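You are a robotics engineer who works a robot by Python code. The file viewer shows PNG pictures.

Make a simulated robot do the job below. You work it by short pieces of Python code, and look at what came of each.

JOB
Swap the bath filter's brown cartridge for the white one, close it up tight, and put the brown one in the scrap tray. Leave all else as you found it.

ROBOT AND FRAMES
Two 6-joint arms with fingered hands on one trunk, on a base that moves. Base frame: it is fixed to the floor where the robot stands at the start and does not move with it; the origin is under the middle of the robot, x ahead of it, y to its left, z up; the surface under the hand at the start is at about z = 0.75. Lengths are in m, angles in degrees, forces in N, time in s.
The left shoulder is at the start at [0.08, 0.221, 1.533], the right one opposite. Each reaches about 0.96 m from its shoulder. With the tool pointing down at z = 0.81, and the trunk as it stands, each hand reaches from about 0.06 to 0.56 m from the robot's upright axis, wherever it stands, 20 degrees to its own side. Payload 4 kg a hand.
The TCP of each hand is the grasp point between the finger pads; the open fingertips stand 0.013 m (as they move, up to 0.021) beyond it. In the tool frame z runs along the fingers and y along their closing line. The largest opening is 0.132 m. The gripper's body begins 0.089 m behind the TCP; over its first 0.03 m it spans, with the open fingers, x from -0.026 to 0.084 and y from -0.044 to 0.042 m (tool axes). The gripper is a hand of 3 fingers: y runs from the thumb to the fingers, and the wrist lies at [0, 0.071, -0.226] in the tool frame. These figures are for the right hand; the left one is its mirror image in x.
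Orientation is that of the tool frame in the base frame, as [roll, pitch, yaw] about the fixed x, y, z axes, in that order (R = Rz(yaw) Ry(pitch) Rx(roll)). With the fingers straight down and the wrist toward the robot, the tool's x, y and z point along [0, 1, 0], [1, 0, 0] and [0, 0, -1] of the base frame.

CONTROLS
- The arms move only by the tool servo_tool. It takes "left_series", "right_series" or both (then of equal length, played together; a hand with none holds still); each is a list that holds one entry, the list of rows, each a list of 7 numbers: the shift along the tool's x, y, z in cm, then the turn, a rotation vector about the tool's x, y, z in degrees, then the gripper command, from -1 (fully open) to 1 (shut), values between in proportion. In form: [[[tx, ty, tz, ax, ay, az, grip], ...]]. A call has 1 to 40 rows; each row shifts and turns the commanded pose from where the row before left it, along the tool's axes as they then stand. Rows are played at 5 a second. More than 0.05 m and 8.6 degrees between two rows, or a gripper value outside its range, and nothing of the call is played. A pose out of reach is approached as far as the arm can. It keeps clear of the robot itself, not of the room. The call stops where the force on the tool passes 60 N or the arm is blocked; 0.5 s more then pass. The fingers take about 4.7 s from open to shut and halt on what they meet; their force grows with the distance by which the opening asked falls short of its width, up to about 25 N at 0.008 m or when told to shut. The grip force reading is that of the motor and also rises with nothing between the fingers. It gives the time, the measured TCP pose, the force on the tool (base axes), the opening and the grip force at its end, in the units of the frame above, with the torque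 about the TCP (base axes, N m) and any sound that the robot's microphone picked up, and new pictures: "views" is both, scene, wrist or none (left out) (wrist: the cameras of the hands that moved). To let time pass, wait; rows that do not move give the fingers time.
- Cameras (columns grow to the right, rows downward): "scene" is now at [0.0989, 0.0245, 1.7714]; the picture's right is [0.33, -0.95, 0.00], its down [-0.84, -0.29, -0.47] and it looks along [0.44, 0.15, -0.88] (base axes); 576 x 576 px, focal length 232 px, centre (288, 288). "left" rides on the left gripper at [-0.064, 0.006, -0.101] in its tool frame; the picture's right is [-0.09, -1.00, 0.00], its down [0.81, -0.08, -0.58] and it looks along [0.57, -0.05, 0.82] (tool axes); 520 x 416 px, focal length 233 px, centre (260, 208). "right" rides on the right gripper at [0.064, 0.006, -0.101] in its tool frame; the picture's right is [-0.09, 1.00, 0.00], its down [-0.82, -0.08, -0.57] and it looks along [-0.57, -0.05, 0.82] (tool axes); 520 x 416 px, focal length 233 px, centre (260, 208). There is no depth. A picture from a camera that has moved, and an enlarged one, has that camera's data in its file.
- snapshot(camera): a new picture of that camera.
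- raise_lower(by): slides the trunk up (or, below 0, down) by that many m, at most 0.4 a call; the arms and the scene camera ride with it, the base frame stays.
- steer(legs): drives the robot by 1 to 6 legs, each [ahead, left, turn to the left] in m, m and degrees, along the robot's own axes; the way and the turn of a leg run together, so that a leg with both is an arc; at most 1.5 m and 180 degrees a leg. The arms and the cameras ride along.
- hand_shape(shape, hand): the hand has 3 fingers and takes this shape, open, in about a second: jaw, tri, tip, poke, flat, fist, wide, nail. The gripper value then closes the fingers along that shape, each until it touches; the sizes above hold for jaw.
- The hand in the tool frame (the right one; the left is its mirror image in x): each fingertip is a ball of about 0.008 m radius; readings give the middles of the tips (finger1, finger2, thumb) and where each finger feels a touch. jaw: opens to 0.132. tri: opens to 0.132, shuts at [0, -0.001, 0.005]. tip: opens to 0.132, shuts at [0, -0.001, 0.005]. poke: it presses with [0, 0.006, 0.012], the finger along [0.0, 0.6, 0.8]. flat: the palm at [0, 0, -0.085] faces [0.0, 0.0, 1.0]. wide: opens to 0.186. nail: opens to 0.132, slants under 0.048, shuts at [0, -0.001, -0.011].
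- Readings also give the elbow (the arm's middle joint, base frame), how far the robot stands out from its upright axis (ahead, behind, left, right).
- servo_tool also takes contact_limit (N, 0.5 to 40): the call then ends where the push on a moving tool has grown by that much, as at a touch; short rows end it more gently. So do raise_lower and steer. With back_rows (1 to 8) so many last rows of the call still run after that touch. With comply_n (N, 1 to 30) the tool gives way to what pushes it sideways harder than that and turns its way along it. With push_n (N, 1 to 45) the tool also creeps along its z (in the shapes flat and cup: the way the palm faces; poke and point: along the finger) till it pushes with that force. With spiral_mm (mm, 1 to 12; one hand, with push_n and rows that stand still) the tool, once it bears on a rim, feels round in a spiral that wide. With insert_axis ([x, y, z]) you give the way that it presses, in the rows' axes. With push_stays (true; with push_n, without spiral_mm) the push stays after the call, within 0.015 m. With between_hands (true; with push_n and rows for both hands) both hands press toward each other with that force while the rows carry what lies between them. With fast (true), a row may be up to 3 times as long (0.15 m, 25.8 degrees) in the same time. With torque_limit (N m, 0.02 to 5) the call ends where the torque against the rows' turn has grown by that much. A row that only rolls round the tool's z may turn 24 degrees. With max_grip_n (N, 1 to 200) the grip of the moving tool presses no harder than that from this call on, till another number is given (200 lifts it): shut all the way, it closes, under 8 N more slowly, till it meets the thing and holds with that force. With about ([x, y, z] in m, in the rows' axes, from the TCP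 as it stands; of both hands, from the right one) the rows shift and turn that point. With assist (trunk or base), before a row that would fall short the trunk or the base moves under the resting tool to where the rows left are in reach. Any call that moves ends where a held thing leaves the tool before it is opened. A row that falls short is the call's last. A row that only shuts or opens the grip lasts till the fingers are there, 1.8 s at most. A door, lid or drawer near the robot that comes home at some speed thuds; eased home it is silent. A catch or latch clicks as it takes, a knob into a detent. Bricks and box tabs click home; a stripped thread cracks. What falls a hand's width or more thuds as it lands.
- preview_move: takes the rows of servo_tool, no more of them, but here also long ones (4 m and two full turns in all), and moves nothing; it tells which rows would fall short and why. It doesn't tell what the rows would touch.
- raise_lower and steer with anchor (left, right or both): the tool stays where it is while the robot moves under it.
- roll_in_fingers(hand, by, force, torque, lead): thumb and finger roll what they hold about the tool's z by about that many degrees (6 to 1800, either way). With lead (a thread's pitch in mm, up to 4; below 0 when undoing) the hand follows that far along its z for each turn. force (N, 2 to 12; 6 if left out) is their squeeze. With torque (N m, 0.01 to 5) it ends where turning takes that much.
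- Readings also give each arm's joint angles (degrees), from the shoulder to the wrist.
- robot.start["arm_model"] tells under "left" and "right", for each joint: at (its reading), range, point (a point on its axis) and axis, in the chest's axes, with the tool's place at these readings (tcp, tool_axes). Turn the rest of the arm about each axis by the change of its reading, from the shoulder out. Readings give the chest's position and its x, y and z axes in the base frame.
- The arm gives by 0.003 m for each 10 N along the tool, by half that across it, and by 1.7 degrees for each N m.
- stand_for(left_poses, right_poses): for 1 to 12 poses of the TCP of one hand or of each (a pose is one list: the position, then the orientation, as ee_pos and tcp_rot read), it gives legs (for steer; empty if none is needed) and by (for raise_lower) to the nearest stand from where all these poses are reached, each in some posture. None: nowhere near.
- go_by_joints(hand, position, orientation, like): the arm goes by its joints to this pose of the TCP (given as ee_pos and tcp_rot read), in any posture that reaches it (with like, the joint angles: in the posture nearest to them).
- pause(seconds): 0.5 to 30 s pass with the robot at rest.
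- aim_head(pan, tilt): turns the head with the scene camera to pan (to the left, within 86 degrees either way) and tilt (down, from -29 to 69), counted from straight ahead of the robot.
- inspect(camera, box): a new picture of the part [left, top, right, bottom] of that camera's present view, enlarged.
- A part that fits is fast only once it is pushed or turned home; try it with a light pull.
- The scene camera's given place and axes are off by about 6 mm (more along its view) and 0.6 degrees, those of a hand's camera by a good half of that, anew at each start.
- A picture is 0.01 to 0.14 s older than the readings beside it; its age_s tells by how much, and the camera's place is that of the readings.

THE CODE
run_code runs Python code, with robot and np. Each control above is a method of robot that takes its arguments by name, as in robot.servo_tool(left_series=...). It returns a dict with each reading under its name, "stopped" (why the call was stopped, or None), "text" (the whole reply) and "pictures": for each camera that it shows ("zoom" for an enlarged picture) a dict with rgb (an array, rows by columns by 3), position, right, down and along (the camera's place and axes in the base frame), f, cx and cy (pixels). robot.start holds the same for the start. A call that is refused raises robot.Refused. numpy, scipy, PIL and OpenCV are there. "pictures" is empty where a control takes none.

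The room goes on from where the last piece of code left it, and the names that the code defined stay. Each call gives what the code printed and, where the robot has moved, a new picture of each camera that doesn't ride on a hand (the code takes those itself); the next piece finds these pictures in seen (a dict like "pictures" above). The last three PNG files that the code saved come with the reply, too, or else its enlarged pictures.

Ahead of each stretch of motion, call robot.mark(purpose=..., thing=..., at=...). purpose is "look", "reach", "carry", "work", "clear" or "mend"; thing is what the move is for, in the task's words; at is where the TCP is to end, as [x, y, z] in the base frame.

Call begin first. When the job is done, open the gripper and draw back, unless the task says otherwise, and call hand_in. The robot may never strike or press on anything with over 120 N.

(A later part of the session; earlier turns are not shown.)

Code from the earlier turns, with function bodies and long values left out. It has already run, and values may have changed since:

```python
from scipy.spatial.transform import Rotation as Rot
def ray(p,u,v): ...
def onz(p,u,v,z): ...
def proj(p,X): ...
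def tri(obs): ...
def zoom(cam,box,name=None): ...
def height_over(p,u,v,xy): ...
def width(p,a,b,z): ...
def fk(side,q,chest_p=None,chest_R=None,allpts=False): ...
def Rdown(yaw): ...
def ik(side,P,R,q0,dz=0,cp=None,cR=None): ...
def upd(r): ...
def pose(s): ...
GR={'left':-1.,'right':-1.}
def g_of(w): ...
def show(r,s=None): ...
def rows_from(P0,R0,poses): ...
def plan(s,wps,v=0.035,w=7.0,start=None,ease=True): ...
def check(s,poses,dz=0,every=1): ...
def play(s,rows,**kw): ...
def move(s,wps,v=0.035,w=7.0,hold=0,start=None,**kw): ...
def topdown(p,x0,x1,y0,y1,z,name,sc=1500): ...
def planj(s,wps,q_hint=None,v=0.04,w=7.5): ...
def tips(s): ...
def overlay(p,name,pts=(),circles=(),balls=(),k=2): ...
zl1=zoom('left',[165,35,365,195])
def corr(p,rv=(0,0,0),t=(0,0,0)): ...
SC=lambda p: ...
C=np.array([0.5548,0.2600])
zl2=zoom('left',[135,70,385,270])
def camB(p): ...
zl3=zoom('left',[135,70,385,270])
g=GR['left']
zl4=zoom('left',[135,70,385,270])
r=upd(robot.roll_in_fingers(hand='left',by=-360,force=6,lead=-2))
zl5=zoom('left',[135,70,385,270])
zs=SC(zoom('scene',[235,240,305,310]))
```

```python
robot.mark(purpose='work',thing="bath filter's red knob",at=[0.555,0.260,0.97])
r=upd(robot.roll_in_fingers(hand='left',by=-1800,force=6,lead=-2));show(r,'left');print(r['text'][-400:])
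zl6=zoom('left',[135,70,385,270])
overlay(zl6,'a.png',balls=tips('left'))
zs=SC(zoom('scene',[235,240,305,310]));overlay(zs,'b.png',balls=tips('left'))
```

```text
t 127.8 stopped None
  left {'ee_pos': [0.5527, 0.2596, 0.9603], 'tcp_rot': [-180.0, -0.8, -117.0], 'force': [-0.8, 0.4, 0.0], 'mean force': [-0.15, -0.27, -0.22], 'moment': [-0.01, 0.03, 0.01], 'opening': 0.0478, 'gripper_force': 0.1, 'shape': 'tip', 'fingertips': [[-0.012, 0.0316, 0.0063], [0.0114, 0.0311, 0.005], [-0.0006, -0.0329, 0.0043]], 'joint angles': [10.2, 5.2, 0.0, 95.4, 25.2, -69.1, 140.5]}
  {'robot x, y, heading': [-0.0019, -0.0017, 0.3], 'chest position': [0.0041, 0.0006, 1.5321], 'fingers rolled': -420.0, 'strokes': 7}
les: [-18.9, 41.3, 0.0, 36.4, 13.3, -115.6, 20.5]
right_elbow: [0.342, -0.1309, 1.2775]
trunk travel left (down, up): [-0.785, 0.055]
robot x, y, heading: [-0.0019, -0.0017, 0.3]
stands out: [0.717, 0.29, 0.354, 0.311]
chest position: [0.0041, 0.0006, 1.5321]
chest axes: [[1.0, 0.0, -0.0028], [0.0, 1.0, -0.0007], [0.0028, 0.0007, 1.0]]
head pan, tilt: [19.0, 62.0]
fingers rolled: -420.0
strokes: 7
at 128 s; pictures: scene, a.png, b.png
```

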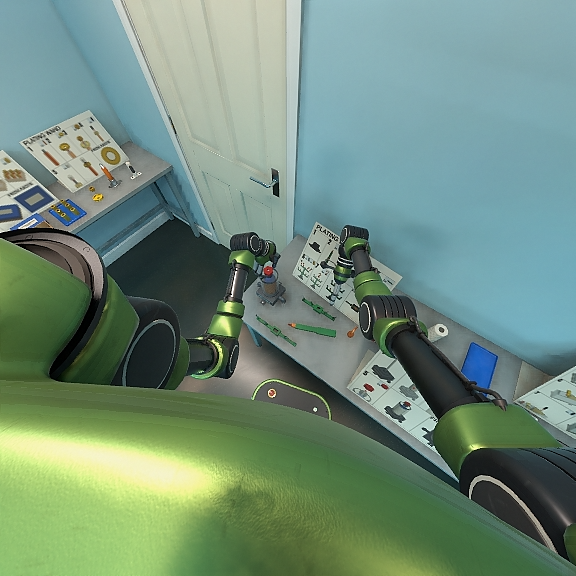

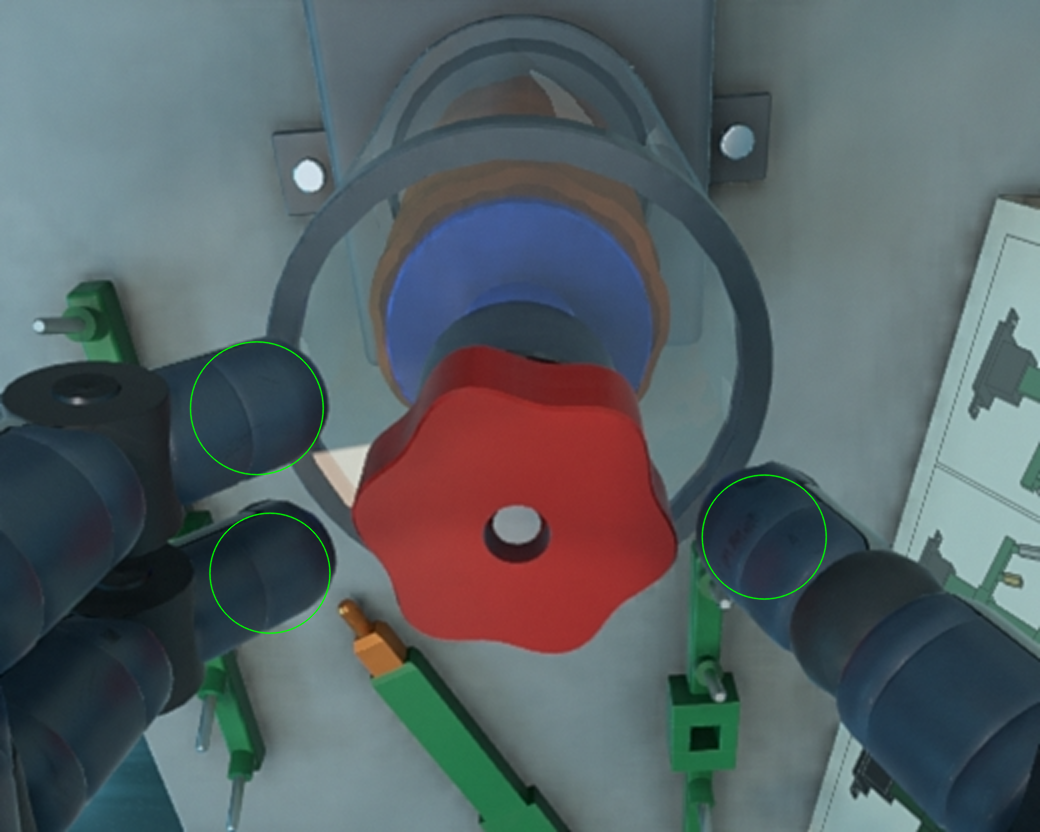

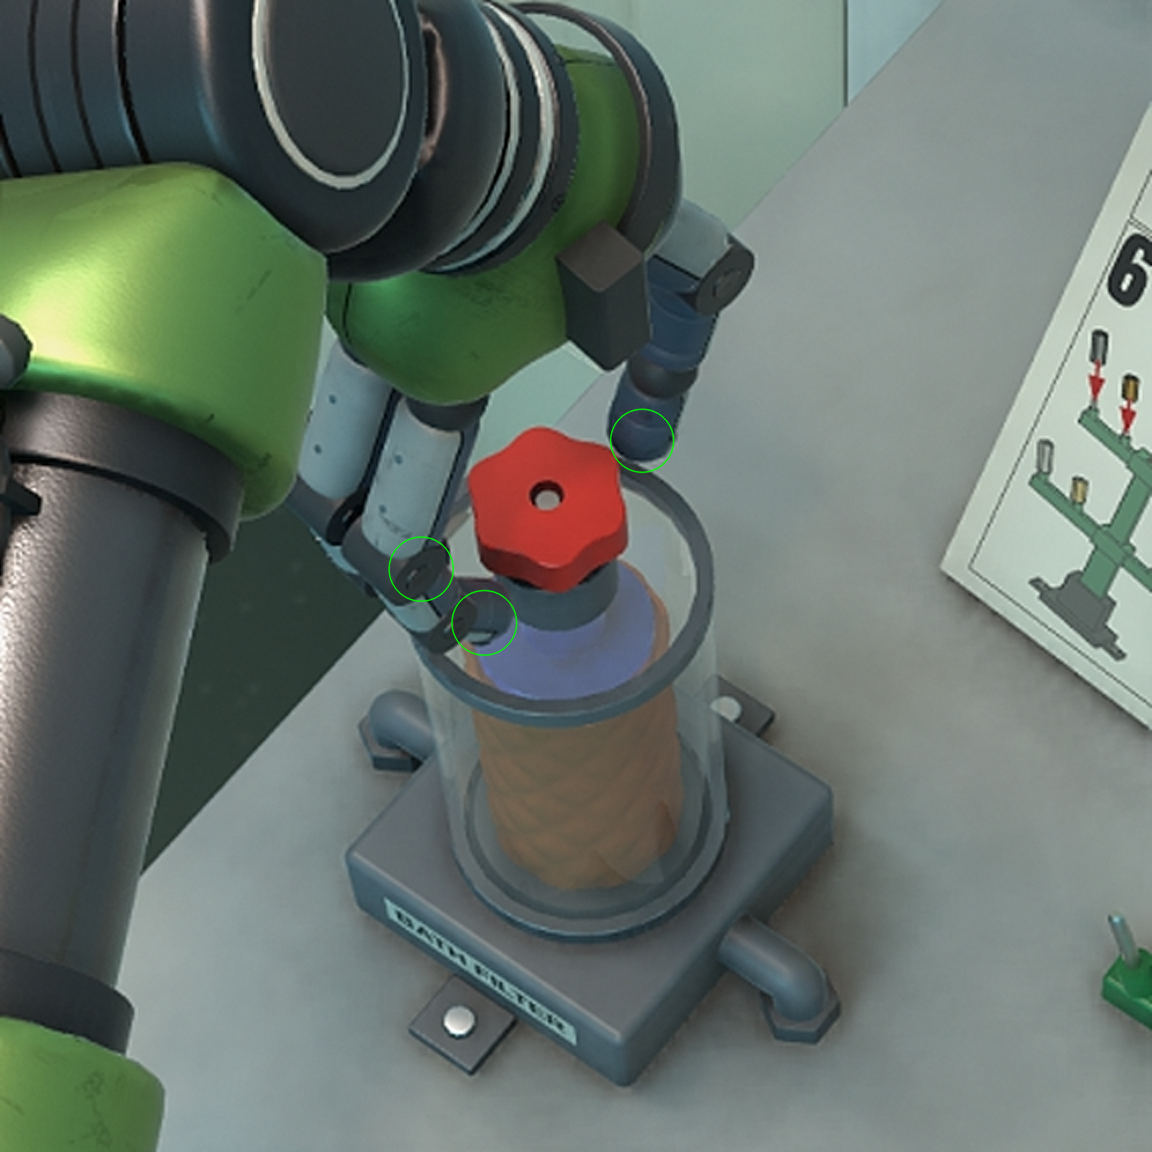

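```python
CT={'left':np.array([-0.064,0.006,-0.101]),'right':np.array([0.064,0.006,-0.101])}
BT={'left':np.array([[-0.0935,0.8145,0.5726],[-0.9956,-0.0765,-0.0538],[0,-0.5751,0.8181]]),'right':np.array([[-0.0935,-0.8145,-0.5726],[0.9956,-0.0765,-0.0538],[0,-0.5751,0.8181]])}
def campose(s,p):
    R=camB(p)@BT[s].T;return p['position']-R@CT[s],Rot.from_matrix(R).as_euler('xyz',degrees=True)
for p in (zl1,zl2,zl3,zl4,zl5,zl6): print(campose('left',p))
r=upd(robot.roll_in_fingers(hand='left',by=-1800,force=6,lead=-1.5));show(r,'left')
zl7=zoom('left',[135,70,385,270]);print(campose('left',zl7))
overlay(zl7,'a.png',balls=tips('left'))
zs=SC(zoom('scene',[235,240,305,310]));overlay(zs,'b.png',balls=tips('left'),k=1)
```

```text
(array([0.5592, 0.2665, 1.0186]), array([ 179.7352,    0.1907, -155.0786]))
(array([0.5551, 0.256 , 0.9526]), array([-179.8214,   -0.4543, -155.1063]))
(array([0.5574, 0.2582, 0.9574]), array([-179.9354,   -0.5278, -155.0822]))
(array([0.5556, 0.2591, 0.958 ]), array([ 179.7701,   -0.4125, -124.9797]))
(array([0.5558, 0.26  , 0.96  ]), array([ 179.5416,   -0.3697, -115.8717]))
(array([0.5543, 0.2603, 0.9598]), array([-179.9747,   -0.7359, -117.1796]))
t 189.7 stopped None
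  left {'ee_pos': [0.5537, 0.2599, 0.9634], 'tcp_rot': [-179.7, -1.3, -118.0], 'force': [-0.6, 1.1, 0.3], 'mean force': [-0.27, -0.17, -0.31], 'moment': [0.0, 0.01, 0.01], 'opening': 0.0457, 'gripper_force': 0.1, 'shape': 'tip', 'fingertips': [[-0.0125, 0.0313, 0.0054], [0.0119, 0.0312, 0.0057], [0.0009, -0.0317, 0.0048]], 'joint angles': [10.5, 5.4, 0.0, 95.4, 26.4, -69.7, 139.6]}
  {'robot x, y, heading': [-0.0019, -0.0017, 0.3], 'chest position': [0.0041, 0.0006, 1.5321], 'fingers rolled': -420.0, 'strokes': 7}
(array([0.5553, 0.2587, 0.962 ]), array([-179.4727,   -1.309 , -118.0936]))
at 190 s; pictures: scene, a.png, b.png
```

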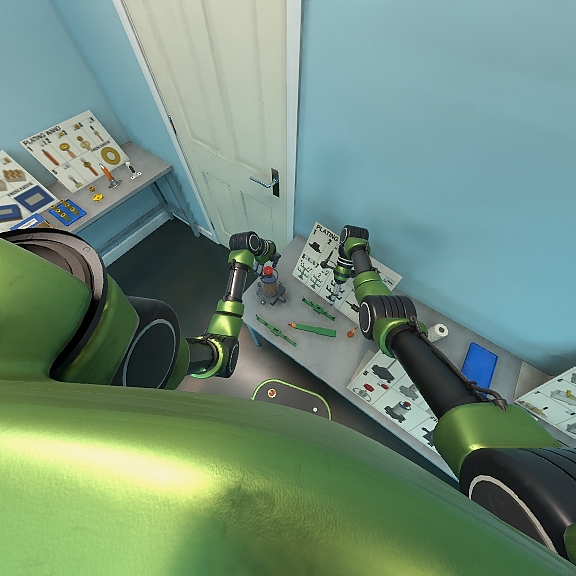

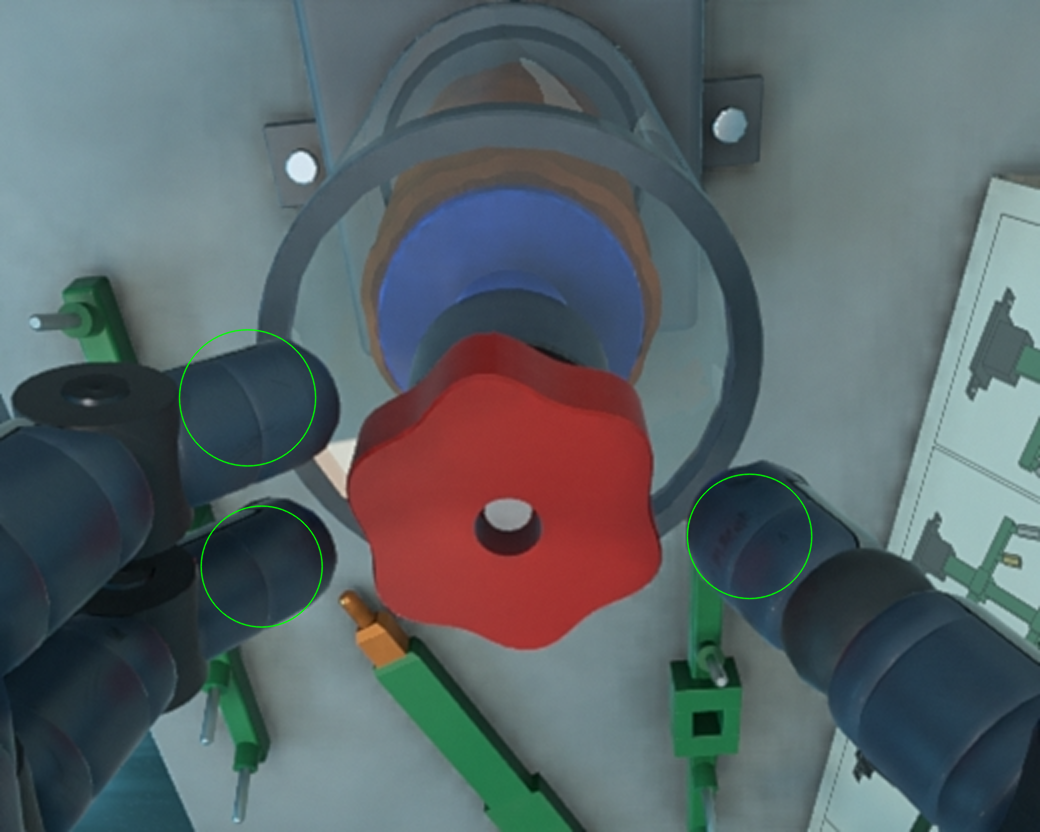

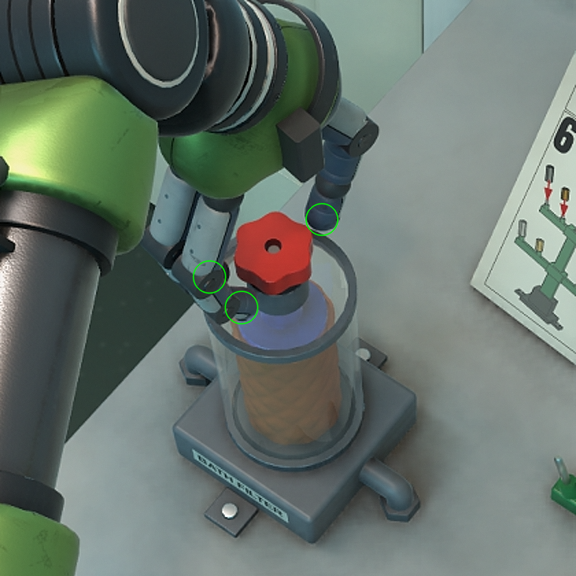

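```python
def best(s,p=None):
    if p is None: p=robot.snapshot(camera=s)['pictures'][s]
    Pc,e=campose(s,p);P,R=pose(s)
    return (Pc+P)/2,Rot.from_matrix([R,Rot.from_euler('xyz',e,degrees=True).as_matrix()]).mean().as_matrix()
def in_tool(s,p):
    R=camB(p)@BT[s].T;q=dict(p);q['position']=CT[s];q['right'],q['down'],q['along']=BT[s].T;return q
for p,uv in ((zl3,(502,536)),(zl4,(506,536)),(zl5,(508,534)),(zl6,(517,534)),(zl7,(508,527))): print(onz(in_tool('left',p),uv[0]/2,uv[1]/2,-0.002))
P,R=best('left',zl7)
rows=rows_from(P,R,[(P+R@[-0.0008,0,-0.0005],Rdown(-119),g_of(0.046))]);print(rows)
r=play('left',rows)
r=upd(robot.roll_in_fingers(hand='left',by=-1800,force=6,lead=-1.3));show(r,'left')
zl8=zoom('left',[135,70,385,270]);print(campose('left',zl8))
overlay(zl8,'a.png',balls=tips('left'))
zs=SC(zoom('scene',[235,240,305,310]));overlay(zs,'b.png',balls=tips('left'),k=1)
```

```text
[-0.0001  0.0022 -0.002 ]
[-0.0002  0.0017 -0.002 ]
[-0.0005  0.0015 -0.002 ]
[-0.0006  0.0004 -0.002 ]
[-0.0015  0.0016 -0.002 ]
[[-0.07999999999999975, -3.9213400199057275e-16, -0.05000000000000176, -0.4244753353722999, -1.301070562856859, 0.9578548551490296, 0.3030303030303031]]
t 233.7 stopped it has come off its thread and is still held
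  left {'ee_pos': [0.5528, 0.26, 0.9695], 'tcp_rot': [179.5, 0.0, -119.8], 'force': [-0.2, 0.4, -0.2], 'moment': [-0.04, 0.02, 0.02], 'opening': 0.0353, 'gripper_force': 5.8, 'shape': 'tip', 'fingertips': [[-0.0113, 0.0237, 0.0054], [0.0108, 0.0243, 0.0047], [0.0002, -0.0262, 0.0042]], 'touch': [[-0.0077, 0.019, 0.0059], [0.0084, 0.0185, 0.0051], [0.0002, -0.0201, 0.0038]], 'joint angles': [9.9, 5.7, 0.0, 96.3, 25.3, -71.4, 138.6]}
  {'robot x, y, heading': [-0.0019, -0.0017, 0.3], 'chest position': [0.0041, 0.0006, 1.5321], 'fingers rolled': -300.0, 'strokes': 5}
(array([0.5552, 0.2596, 0.9672]), array([ 179.4235,    0.0652, -119.8593]))
at 234 s; pictures: scene, a.png, b.png
```

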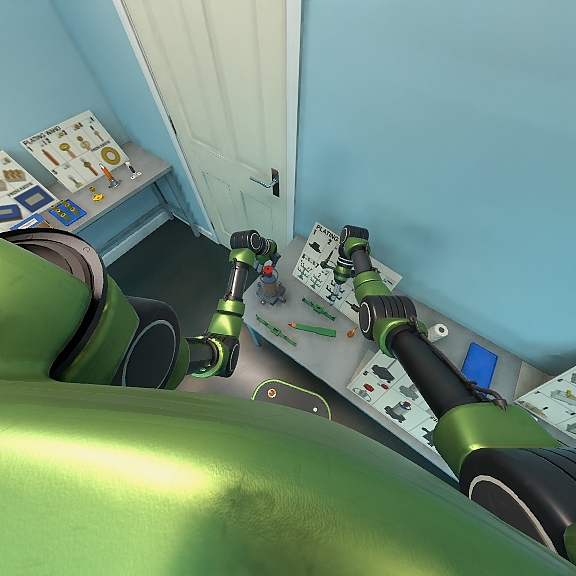

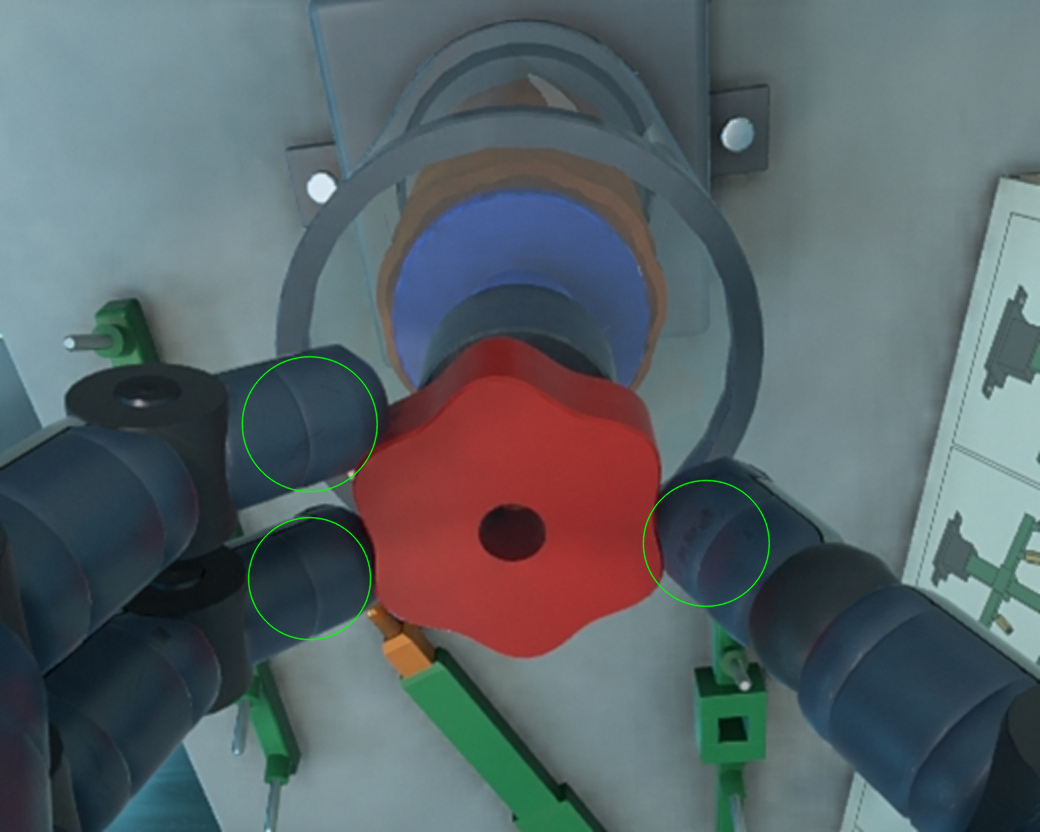

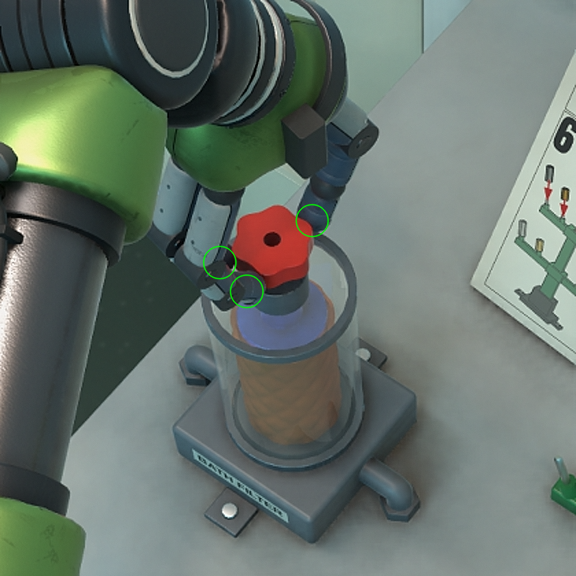

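```python
KS=np.array([0.497,0.095])
P,R=best('left',zl8);GR['left']=1.0
rows,poses=plan('left',[(P+[0,0,0.022],R,1),([0.512,0.125,0.965],Rdown(200),1),([*KS,0.88],Rdown(185),1),([*KS,0.79],Rdown(185),1)],v=0.025,w=6,start=(P,R))
check('left',poses,every=2)
print(robot.preview_move(left_series=[rows])['text'])
```

```text
0 [0.554  0.2598 0.9794] [ 10   6   0  97  25 -73 139] 0.0
2 [0.5516 0.2513 0.9895] [ 10   7   0  98  28 -77 134] 0.0
4 [0.5391 0.2086 0.9845] [  6   6   0  99  32 -80 127] 0.0
6 [0.5228 0.1556 0.9753] [  0   4   0  98  34 -82 122] 0.0
8 [0.5103 0.1212 0.9618] [ -4   4   0  96  37 -84 115] 0.0
10 [0.5001 0.1008 0.9172] [ -7   4   0  89  38 -81 106] 0.0
12 [0.497  0.095  0.8653] [ -7   6   0  78  40 -77  96] 0.0
14 [0.497  0.095  0.8164] [ -7   9   0  66  42 -71  90] 0.0
16 [0.497 0.095 0.79 ] [ -7  11   0  58  43 -66  86] 0.0
every row is in reach
left fingertips at the last pose, as now bent (base frame): [[0.507, 0.12, 0.785], [0.483, 0.118, 0.785], [0.499, 0.068, 0.786]]
at 234 s; pictures: scene
```

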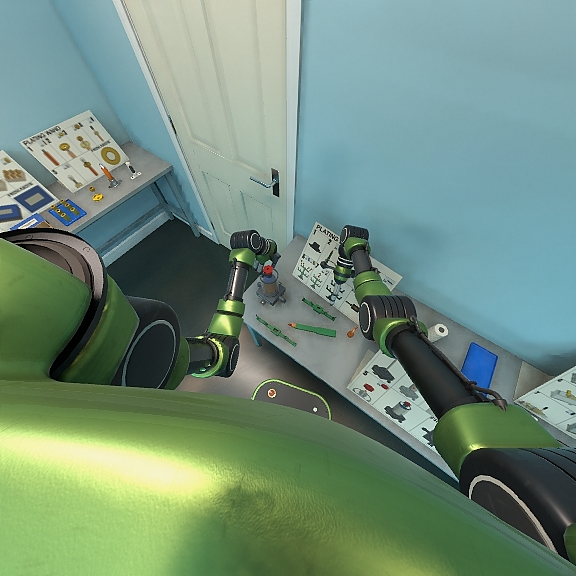

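```python
KS=np.array([0.497,0.108])
robot.mark(purpose='carry',thing="bath filter's red knob",at=[*KS,0.769])
P,R=best('left',zl8)
P1=P+[0,0,0.012]
rows0=rows_from(P,R,[(P+[0,0,0.002],R,1),(P+[0,0,0.006],R,1),(P1,R,1)])
rows,poses=plan('left',[(P+[0,0,0.024],R,1),([0.505,0.14,0.965],Rdown(203),1),([0.497,0.12,0.88],Rdown(190),1),([*KS,0.79],Rdown(188),1)],v=0.025,w=6,start=(P1,R))
r=play('left',rows0+rows,max_grip_n=8);show(r,'left')
L3=robot.snapshot(camera='left')['pictures']['left'];print(campose('left',L3))
overlay(L3,'a.png',balls=tips('left'))
zs3=SC(zoom('scene',[235,250,325,340]));overlay(zs3,'b.png',balls=tips('left'),k=2)
```

```text
t 238.1 stopped None
  left {'ee_pos': [0.4963, 0.1069, 0.7902], 'tcp_rot': [-180.0, -0.2, -172.1], 'force': [-0.2, -0.5, -0.4], 'moment': [-0.01, 0.01, 0.0], 'opening': 0.0337, 'gripper_force': 6.3, 'shape': 'tip', 'fingertips': [[-0.0116, 0.025, 0.005], [0.0119, 0.0245, 0.0062], [0.0002, -0.0262, 0.0042]], 'touch': [[-0.0076, 0.0189, 0.0047], [0.0092, 0.0193, 0.0062], [-0.0002, -0.0205, 0.0038]], 'joint angles': [-6.3, 9.4, 0.0, 60.8, 43.1, -66.0, 87.5]}
  {"left joints allow a turn about the tool's z of": [120.0, -60.0], 'robot x, y, heading': [-0.0019, -0.0017, 0.3], 'chest position': [0.0041, 0.0006, 1.5326]}
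(array([0.4985, 0.1051, 0.7887]), array([-179.972 ,   -0.2151, -172.2051]))
at 238 s; pictures: scene, a.png, b.png
```

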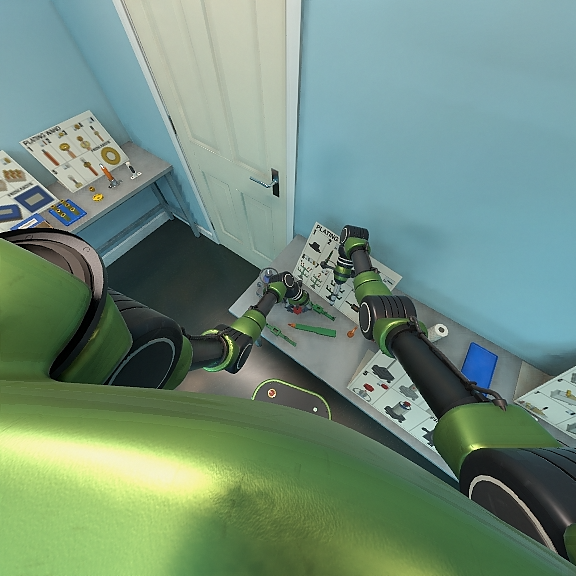

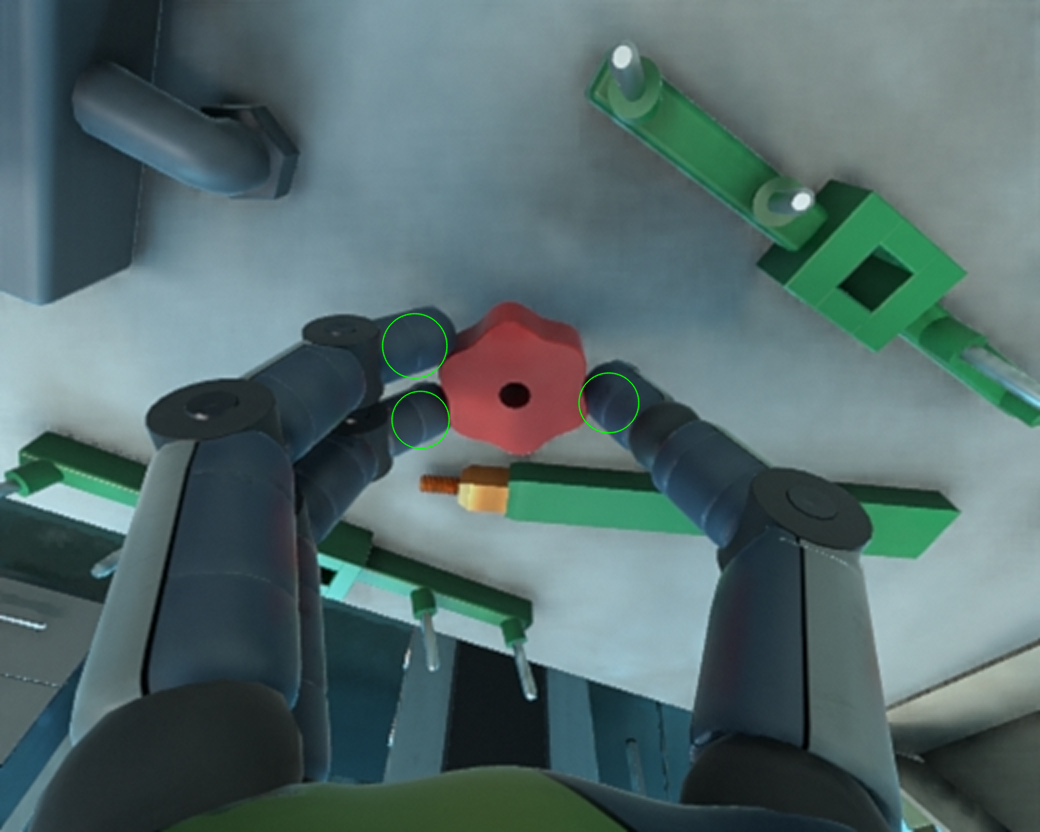

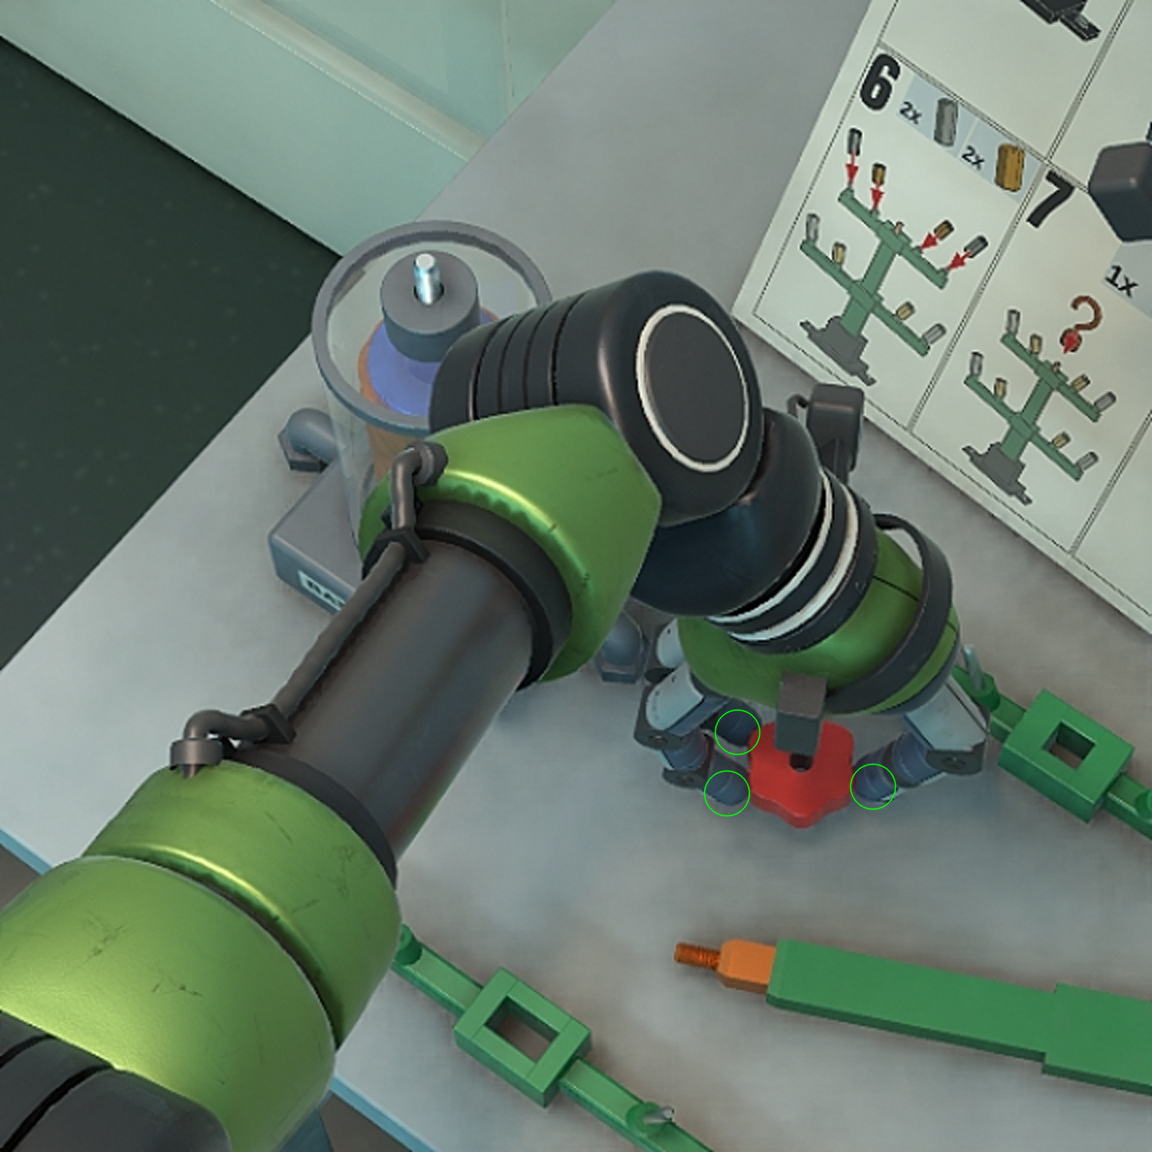

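```python
r=play('left',[[0,0,0.3,0,0,0,1]]*3+[[0,0,0.2,0,0,0,1]]*10,contact_limit=2.5);show(r,'left')
L4=zoom('left',[135,70,385,270]);print(campose('left',L4))
overlay(L4,'a.png',balls=tips('left'))
zs4=SC(zoom('scene',[275,285,325,335]));overlay(zs4,'b.png',balls=tips('left'),k=1)
```

```text
t 241.1 stopped stopped in row 13 (left hand): the force on the tool changed by as much as was asked; the commanded pose now lies on the row's line, as far along as the tool got
  left {'ee_pos': [0.4965, 0.1078, 0.7678], 'tcp_rot': [179.9, 0.1, -172.1], 'force': [0.2, -0.1, 0.0], 'moment': [0.01, 0.01, 0.0], 'opening': 0.0339, 'gripper_force': 6.9, 'shape': 'tip', 'fingertips': [[-0.012, 0.0244, 0.0056], [0.0119, 0.0245, 0.0062], [0.0002, -0.0262, 0.0042]], 'touch': [[-0.0078, 0.0187, 0.0048], [0.0091, 0.019, 0.0054], [-0.0002, -0.0204, 0.0048]], 'joint angles': [-6.2, 11.6, 0.0, 53.6, 44.6, -62.2, 83.4]}
  {"left joints allow a turn about the tool's z of": [60.0, -60.0], 'robot x, y, heading': [-0.0019, -0.0017, 0.3], 'chest position': [0.0043, 0.0007, 1.5326], 'stopped in row 13 (left hand)': "the force on the tool changed by as much as was asked; the commanded pose now lies on the row's line, as far along as the tool got"}
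(array([0.4984, 0.1069, 0.7663]), array([ 179.8789,    0.1118, -172.1634]))
at 241 s; pictures: scene, a.png, b.png
```

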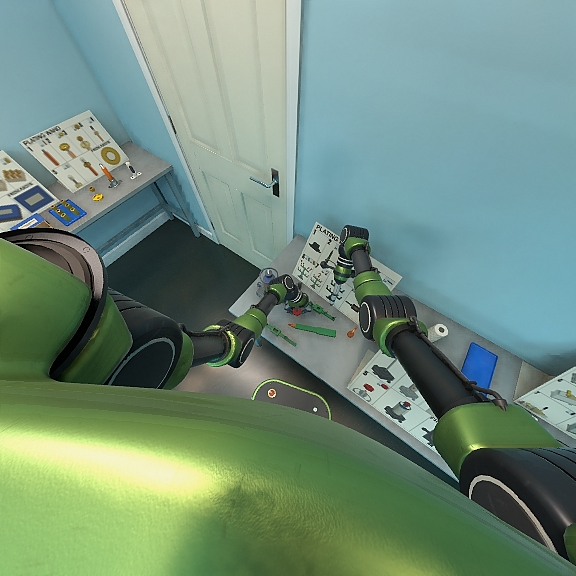

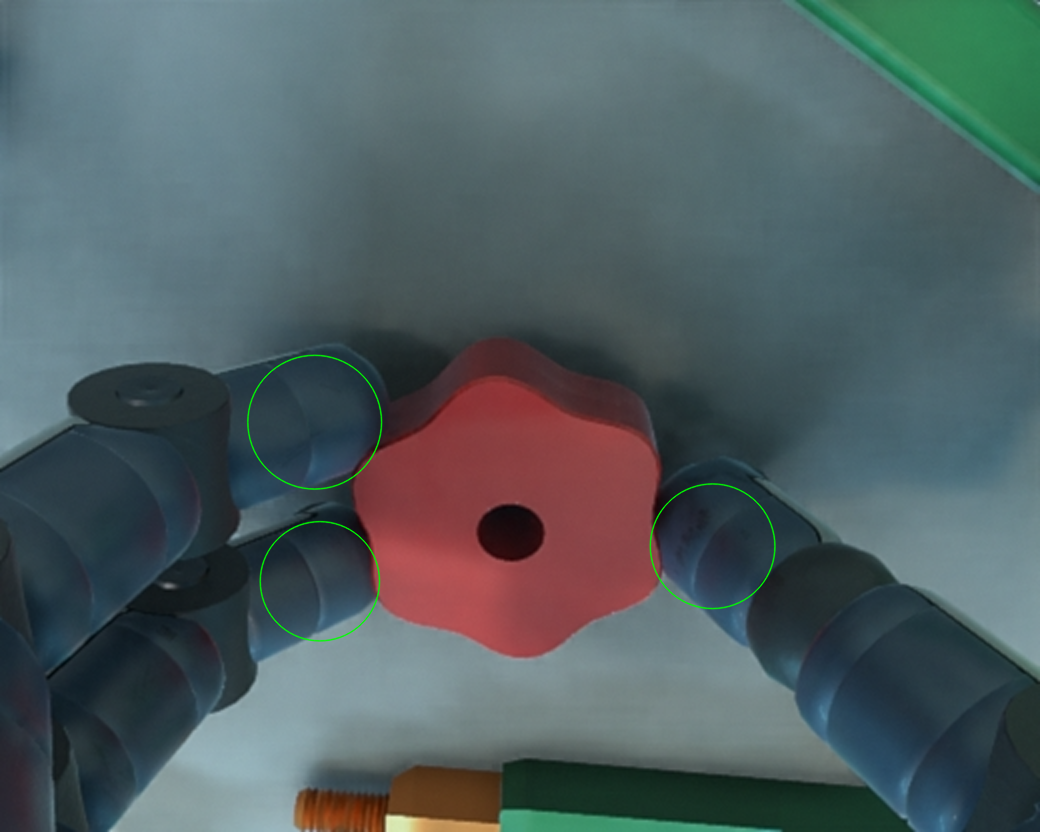

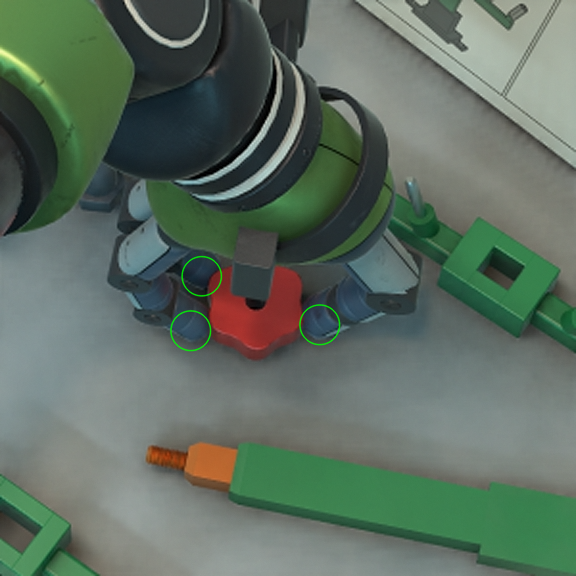

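```python
KNOB_SET=best('left',L4);P,R=KNOB_SET
robot.mark(purpose='clear',thing="bath filter's red knob",at=[*KS,0.80])
g=g_of(0.054)
r=play('left',[[0,0,0,0,0,0,g]]);show(r,'left')
L5=zoom('left',[135,70,385,270]);overlay(L5,'c.png',k=1)
robot.mark(purpose='reach',thing="bath filter's clear bowl",at=[*C,0.99])
YL=215
r=move('left',[(P+[0,0.003,0.06],R,g),([0.50,0.135,0.94],Rdown(200),g),([0.525,0.20,0.992],Rdown(208),g),([*C,0.99],Rdown(YL),g)],v=0.03,start=(P,R))
zl9=zoom('left',[160,50,360,210]);print(campose('left',zl9))
overlay(zl9,'a.png',balls=tips('left'))
zs9=SC(zoom('scene',[235,245,315,325]));overlay(zs9,'b.png',balls=tips('left'),k=2)
```

```text
t 242.3 stopped None
  left {'ee_pos': [0.4965, 0.1068, 0.7679], 'tcp_rot': [179.9, 0.1, -172.1], 'force': [-0.1, 0.1, -0.3], 'mean force': [0.14, 0.12, 0.04], 'moment': [0.01, 0.01, 0.04], 'opening': 0.0543, 'gripper_force': 0.1, 'shape': 'tip', 'fingertips': [[-0.012, 0.0351, 0.0047], [0.0127, 0.0349, 0.0046], [0.0005, -0.0358, 0.0039]], 'joint angles': [-6.3, 11.4, 0.0, 53.9, 44.6, -62.2, 83.5]}
  {"left joints allow a turn about the tool's z of": [60.0, -60.0], 'robot x, y, heading': [-0.0019, -0.0017, 0.3], 'chest position': [0.0041, 0.0006, 1.5326]}
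t 245.4 stopped None
  left {'ee_pos': [0.5512, 0.2596, 0.9898], 'tcp_rot': [-179.8, 0.1, -144.9], 'force': [-0.3, 0.4, -0.1], 'moment': [-0.03, 0.02, -0.01], 'opening': 0.0544, 'gripper_force': 0.0, 'shape': 'tip', 'fingertips': [[-0.012, 0.0351, 0.0047], [0.0127, 0.0349, 0.0046], [0.0005, -0.0358, 0.0039]], 'joint angles': [12.8, 9.3, 0.0, 95.1, 36.7, -87.1, 116.2]}
  {"left joints allow a turn about the tool's z of": [50.0, -50.0], 'robot x, y, heading': [-0.0019, -0.0017, 0.3], 'chest position': [0.0056, 0.0022, 1.5313]}
(array([0.554 , 0.2604, 0.9885]), array([-179.8699,    0.0148, -144.7563]))
at 245 s; pictures: scene, c.png, a.png, b.png
```

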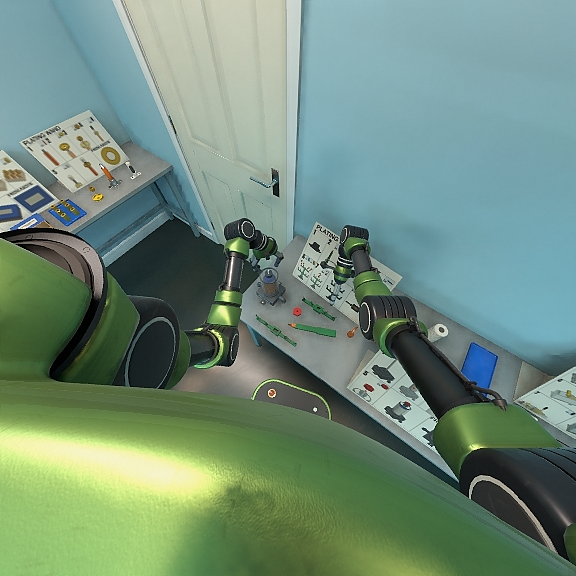

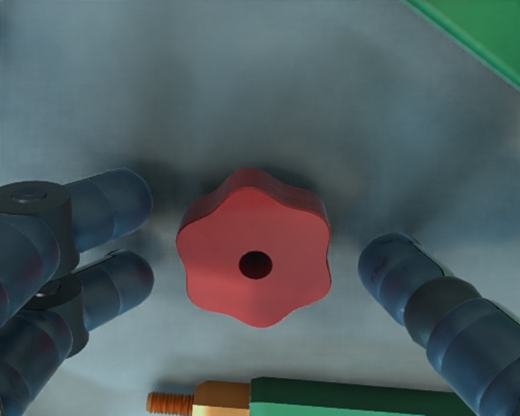

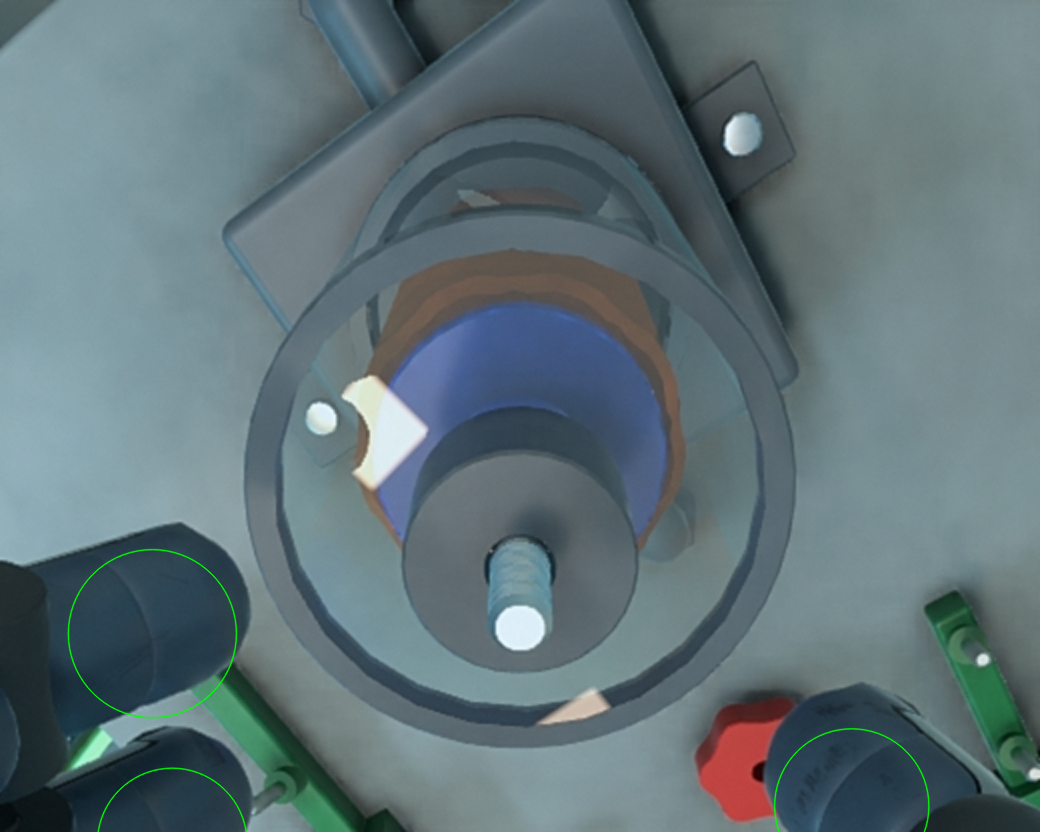

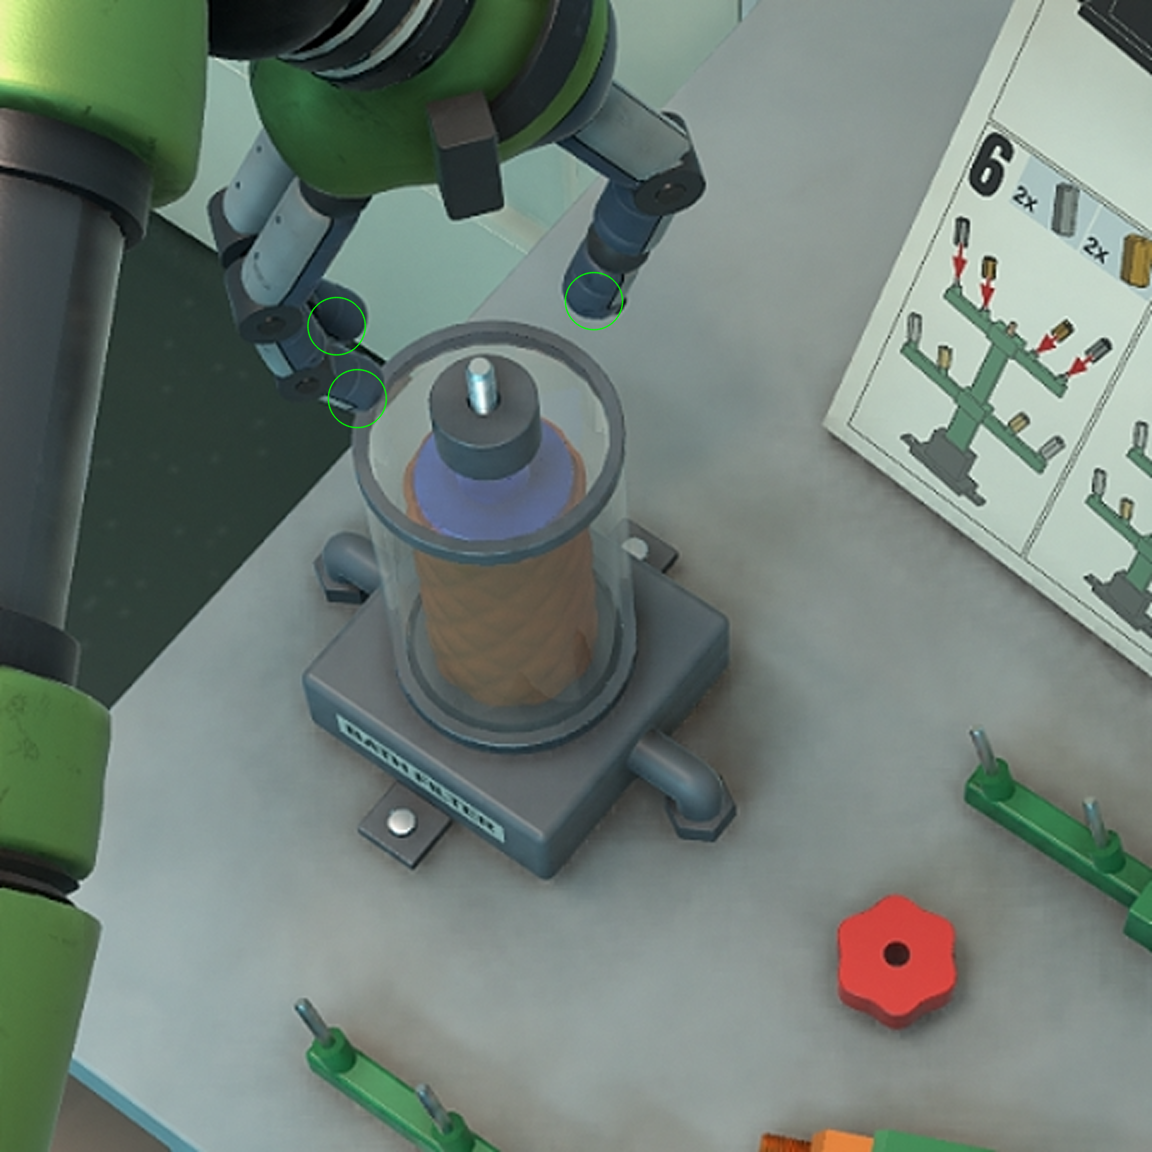

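```python
X,e=tri([(zs9,480/2,365/2),(zl9,520/2,628/2)]);print('rod',X,e)
H,e=tri([(zs9,484/2,402/2),(zl9,520/2,566/2)]);print('hubtop',H,e, height_over(zl9,520/2,566/2,X),height_over(zs9,484/2,402/2,X))
t=onz(zl9,520/2,451/2,H[2]);print(t,height_over(zl9,521/2,407/2,t),width(zl9,(403/2,562/2),(638/2,562/2),H[2]),'hole',width(zl9,(485/2,566/2),(556/2,566/2),H[2]),'rod',width(zl9,(488/2,620/2),(553/2,620/2),0.958),width(zl9,(495/2,628/2),(546/2,628/2),0.96))
t=onz(zs9,487/2,449/2,H[2]);print(t,height_over(zs9,489/2,479/2,t))
print('knob',tri([(zs9,896/2,954/2),(L5,255,265)]))
print('rod in tool',onz(in_tool('left',zl9),520/2,628/2,0.9885-0.9605))
```

```text
rod [0.5553 0.2606 0.9604] [np.float64(0.0006850557401781995), np.float64(0.0006850557401781835)]
hubtop [0.5549 0.2604 0.9411] [np.float64(0.00048249129649137544), np.float64(0.00048249129649148163)] [0.5549 0.2611 0.9421] [0.5555 0.2602 0.9404]
[0.5661 0.2706 0.9411] [0.5662 0.2705 0.9227] 0.03061723033899086 hole 0.009269034289325555 rod 0.007731974418438838 0.005999325471724749
[0.5406 0.2535 0.9411] [0.5403 0.254  0.9241]
knob (array([0.4985, 0.1081, 0.7695]), [np.float64(0.0007682044985828143), np.float64(0.0007682044985828114)])
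rod in tool [-0.0013  0.0001  0.028 ]
at 245 s; pictures: none, as the robot has not moved
```

```python
robot.mark(purpose='reach',thing="bath filter's clear bowl",at=[*C,0.9375])
g=g_of(0.045)
r=play('left',[[-0.05,-0.08,1.2,0,0,0,g_of(0.05)],[-0.05,-0.06,1.8,0,0,0,g],[0,0,1.4,0,0,0,g],[0,0,0.7,0,0,0,g]]);show(r,'left')
zl10=zoom('left',[160,90,360,250]);print(campose('left',zl10))
overlay(zl10,'a.png',balls=tips('left'))
zs=SC(zoom('scene',[235,245,315,325]));overlay(zs,'b.png',balls=tips('left'),k=1)
```

```text
t 246.8 stopped None
  left {'ee_pos': [0.5555, 0.2596, 0.939], 'tcp_rot': [-179.8, 0.1, -144.9], 'force': [-0.3, 0.3, 0.9], 'moment': [-0.01, -0.03, -0.02], 'opening': 0.0456, 'gripper_force': 0.0, 'shape': 'tip', 'fingertips': [[-0.012, 0.0309, 0.0049], [0.0115, 0.0311, 0.0054], [0.0006, -0.0326, 0.004]], 'joint angles': [12.7, 9.1, 0.0, 87.1, 37.2, -80.5, 111.3]}
  {"left joints allow a turn about the tool's z of": [60.0, -50.0], 'robot x, y, heading': [-0.0019, -0.0017, 0.3], 'chest position': [0.0055, 0.0022, 1.5313]}
(array([0.5561, 0.2587, 0.9393]), array([-179.8181,   -0.0515, -145.0146]))
at 247 s; pictures: scene, a.png, b.png
```

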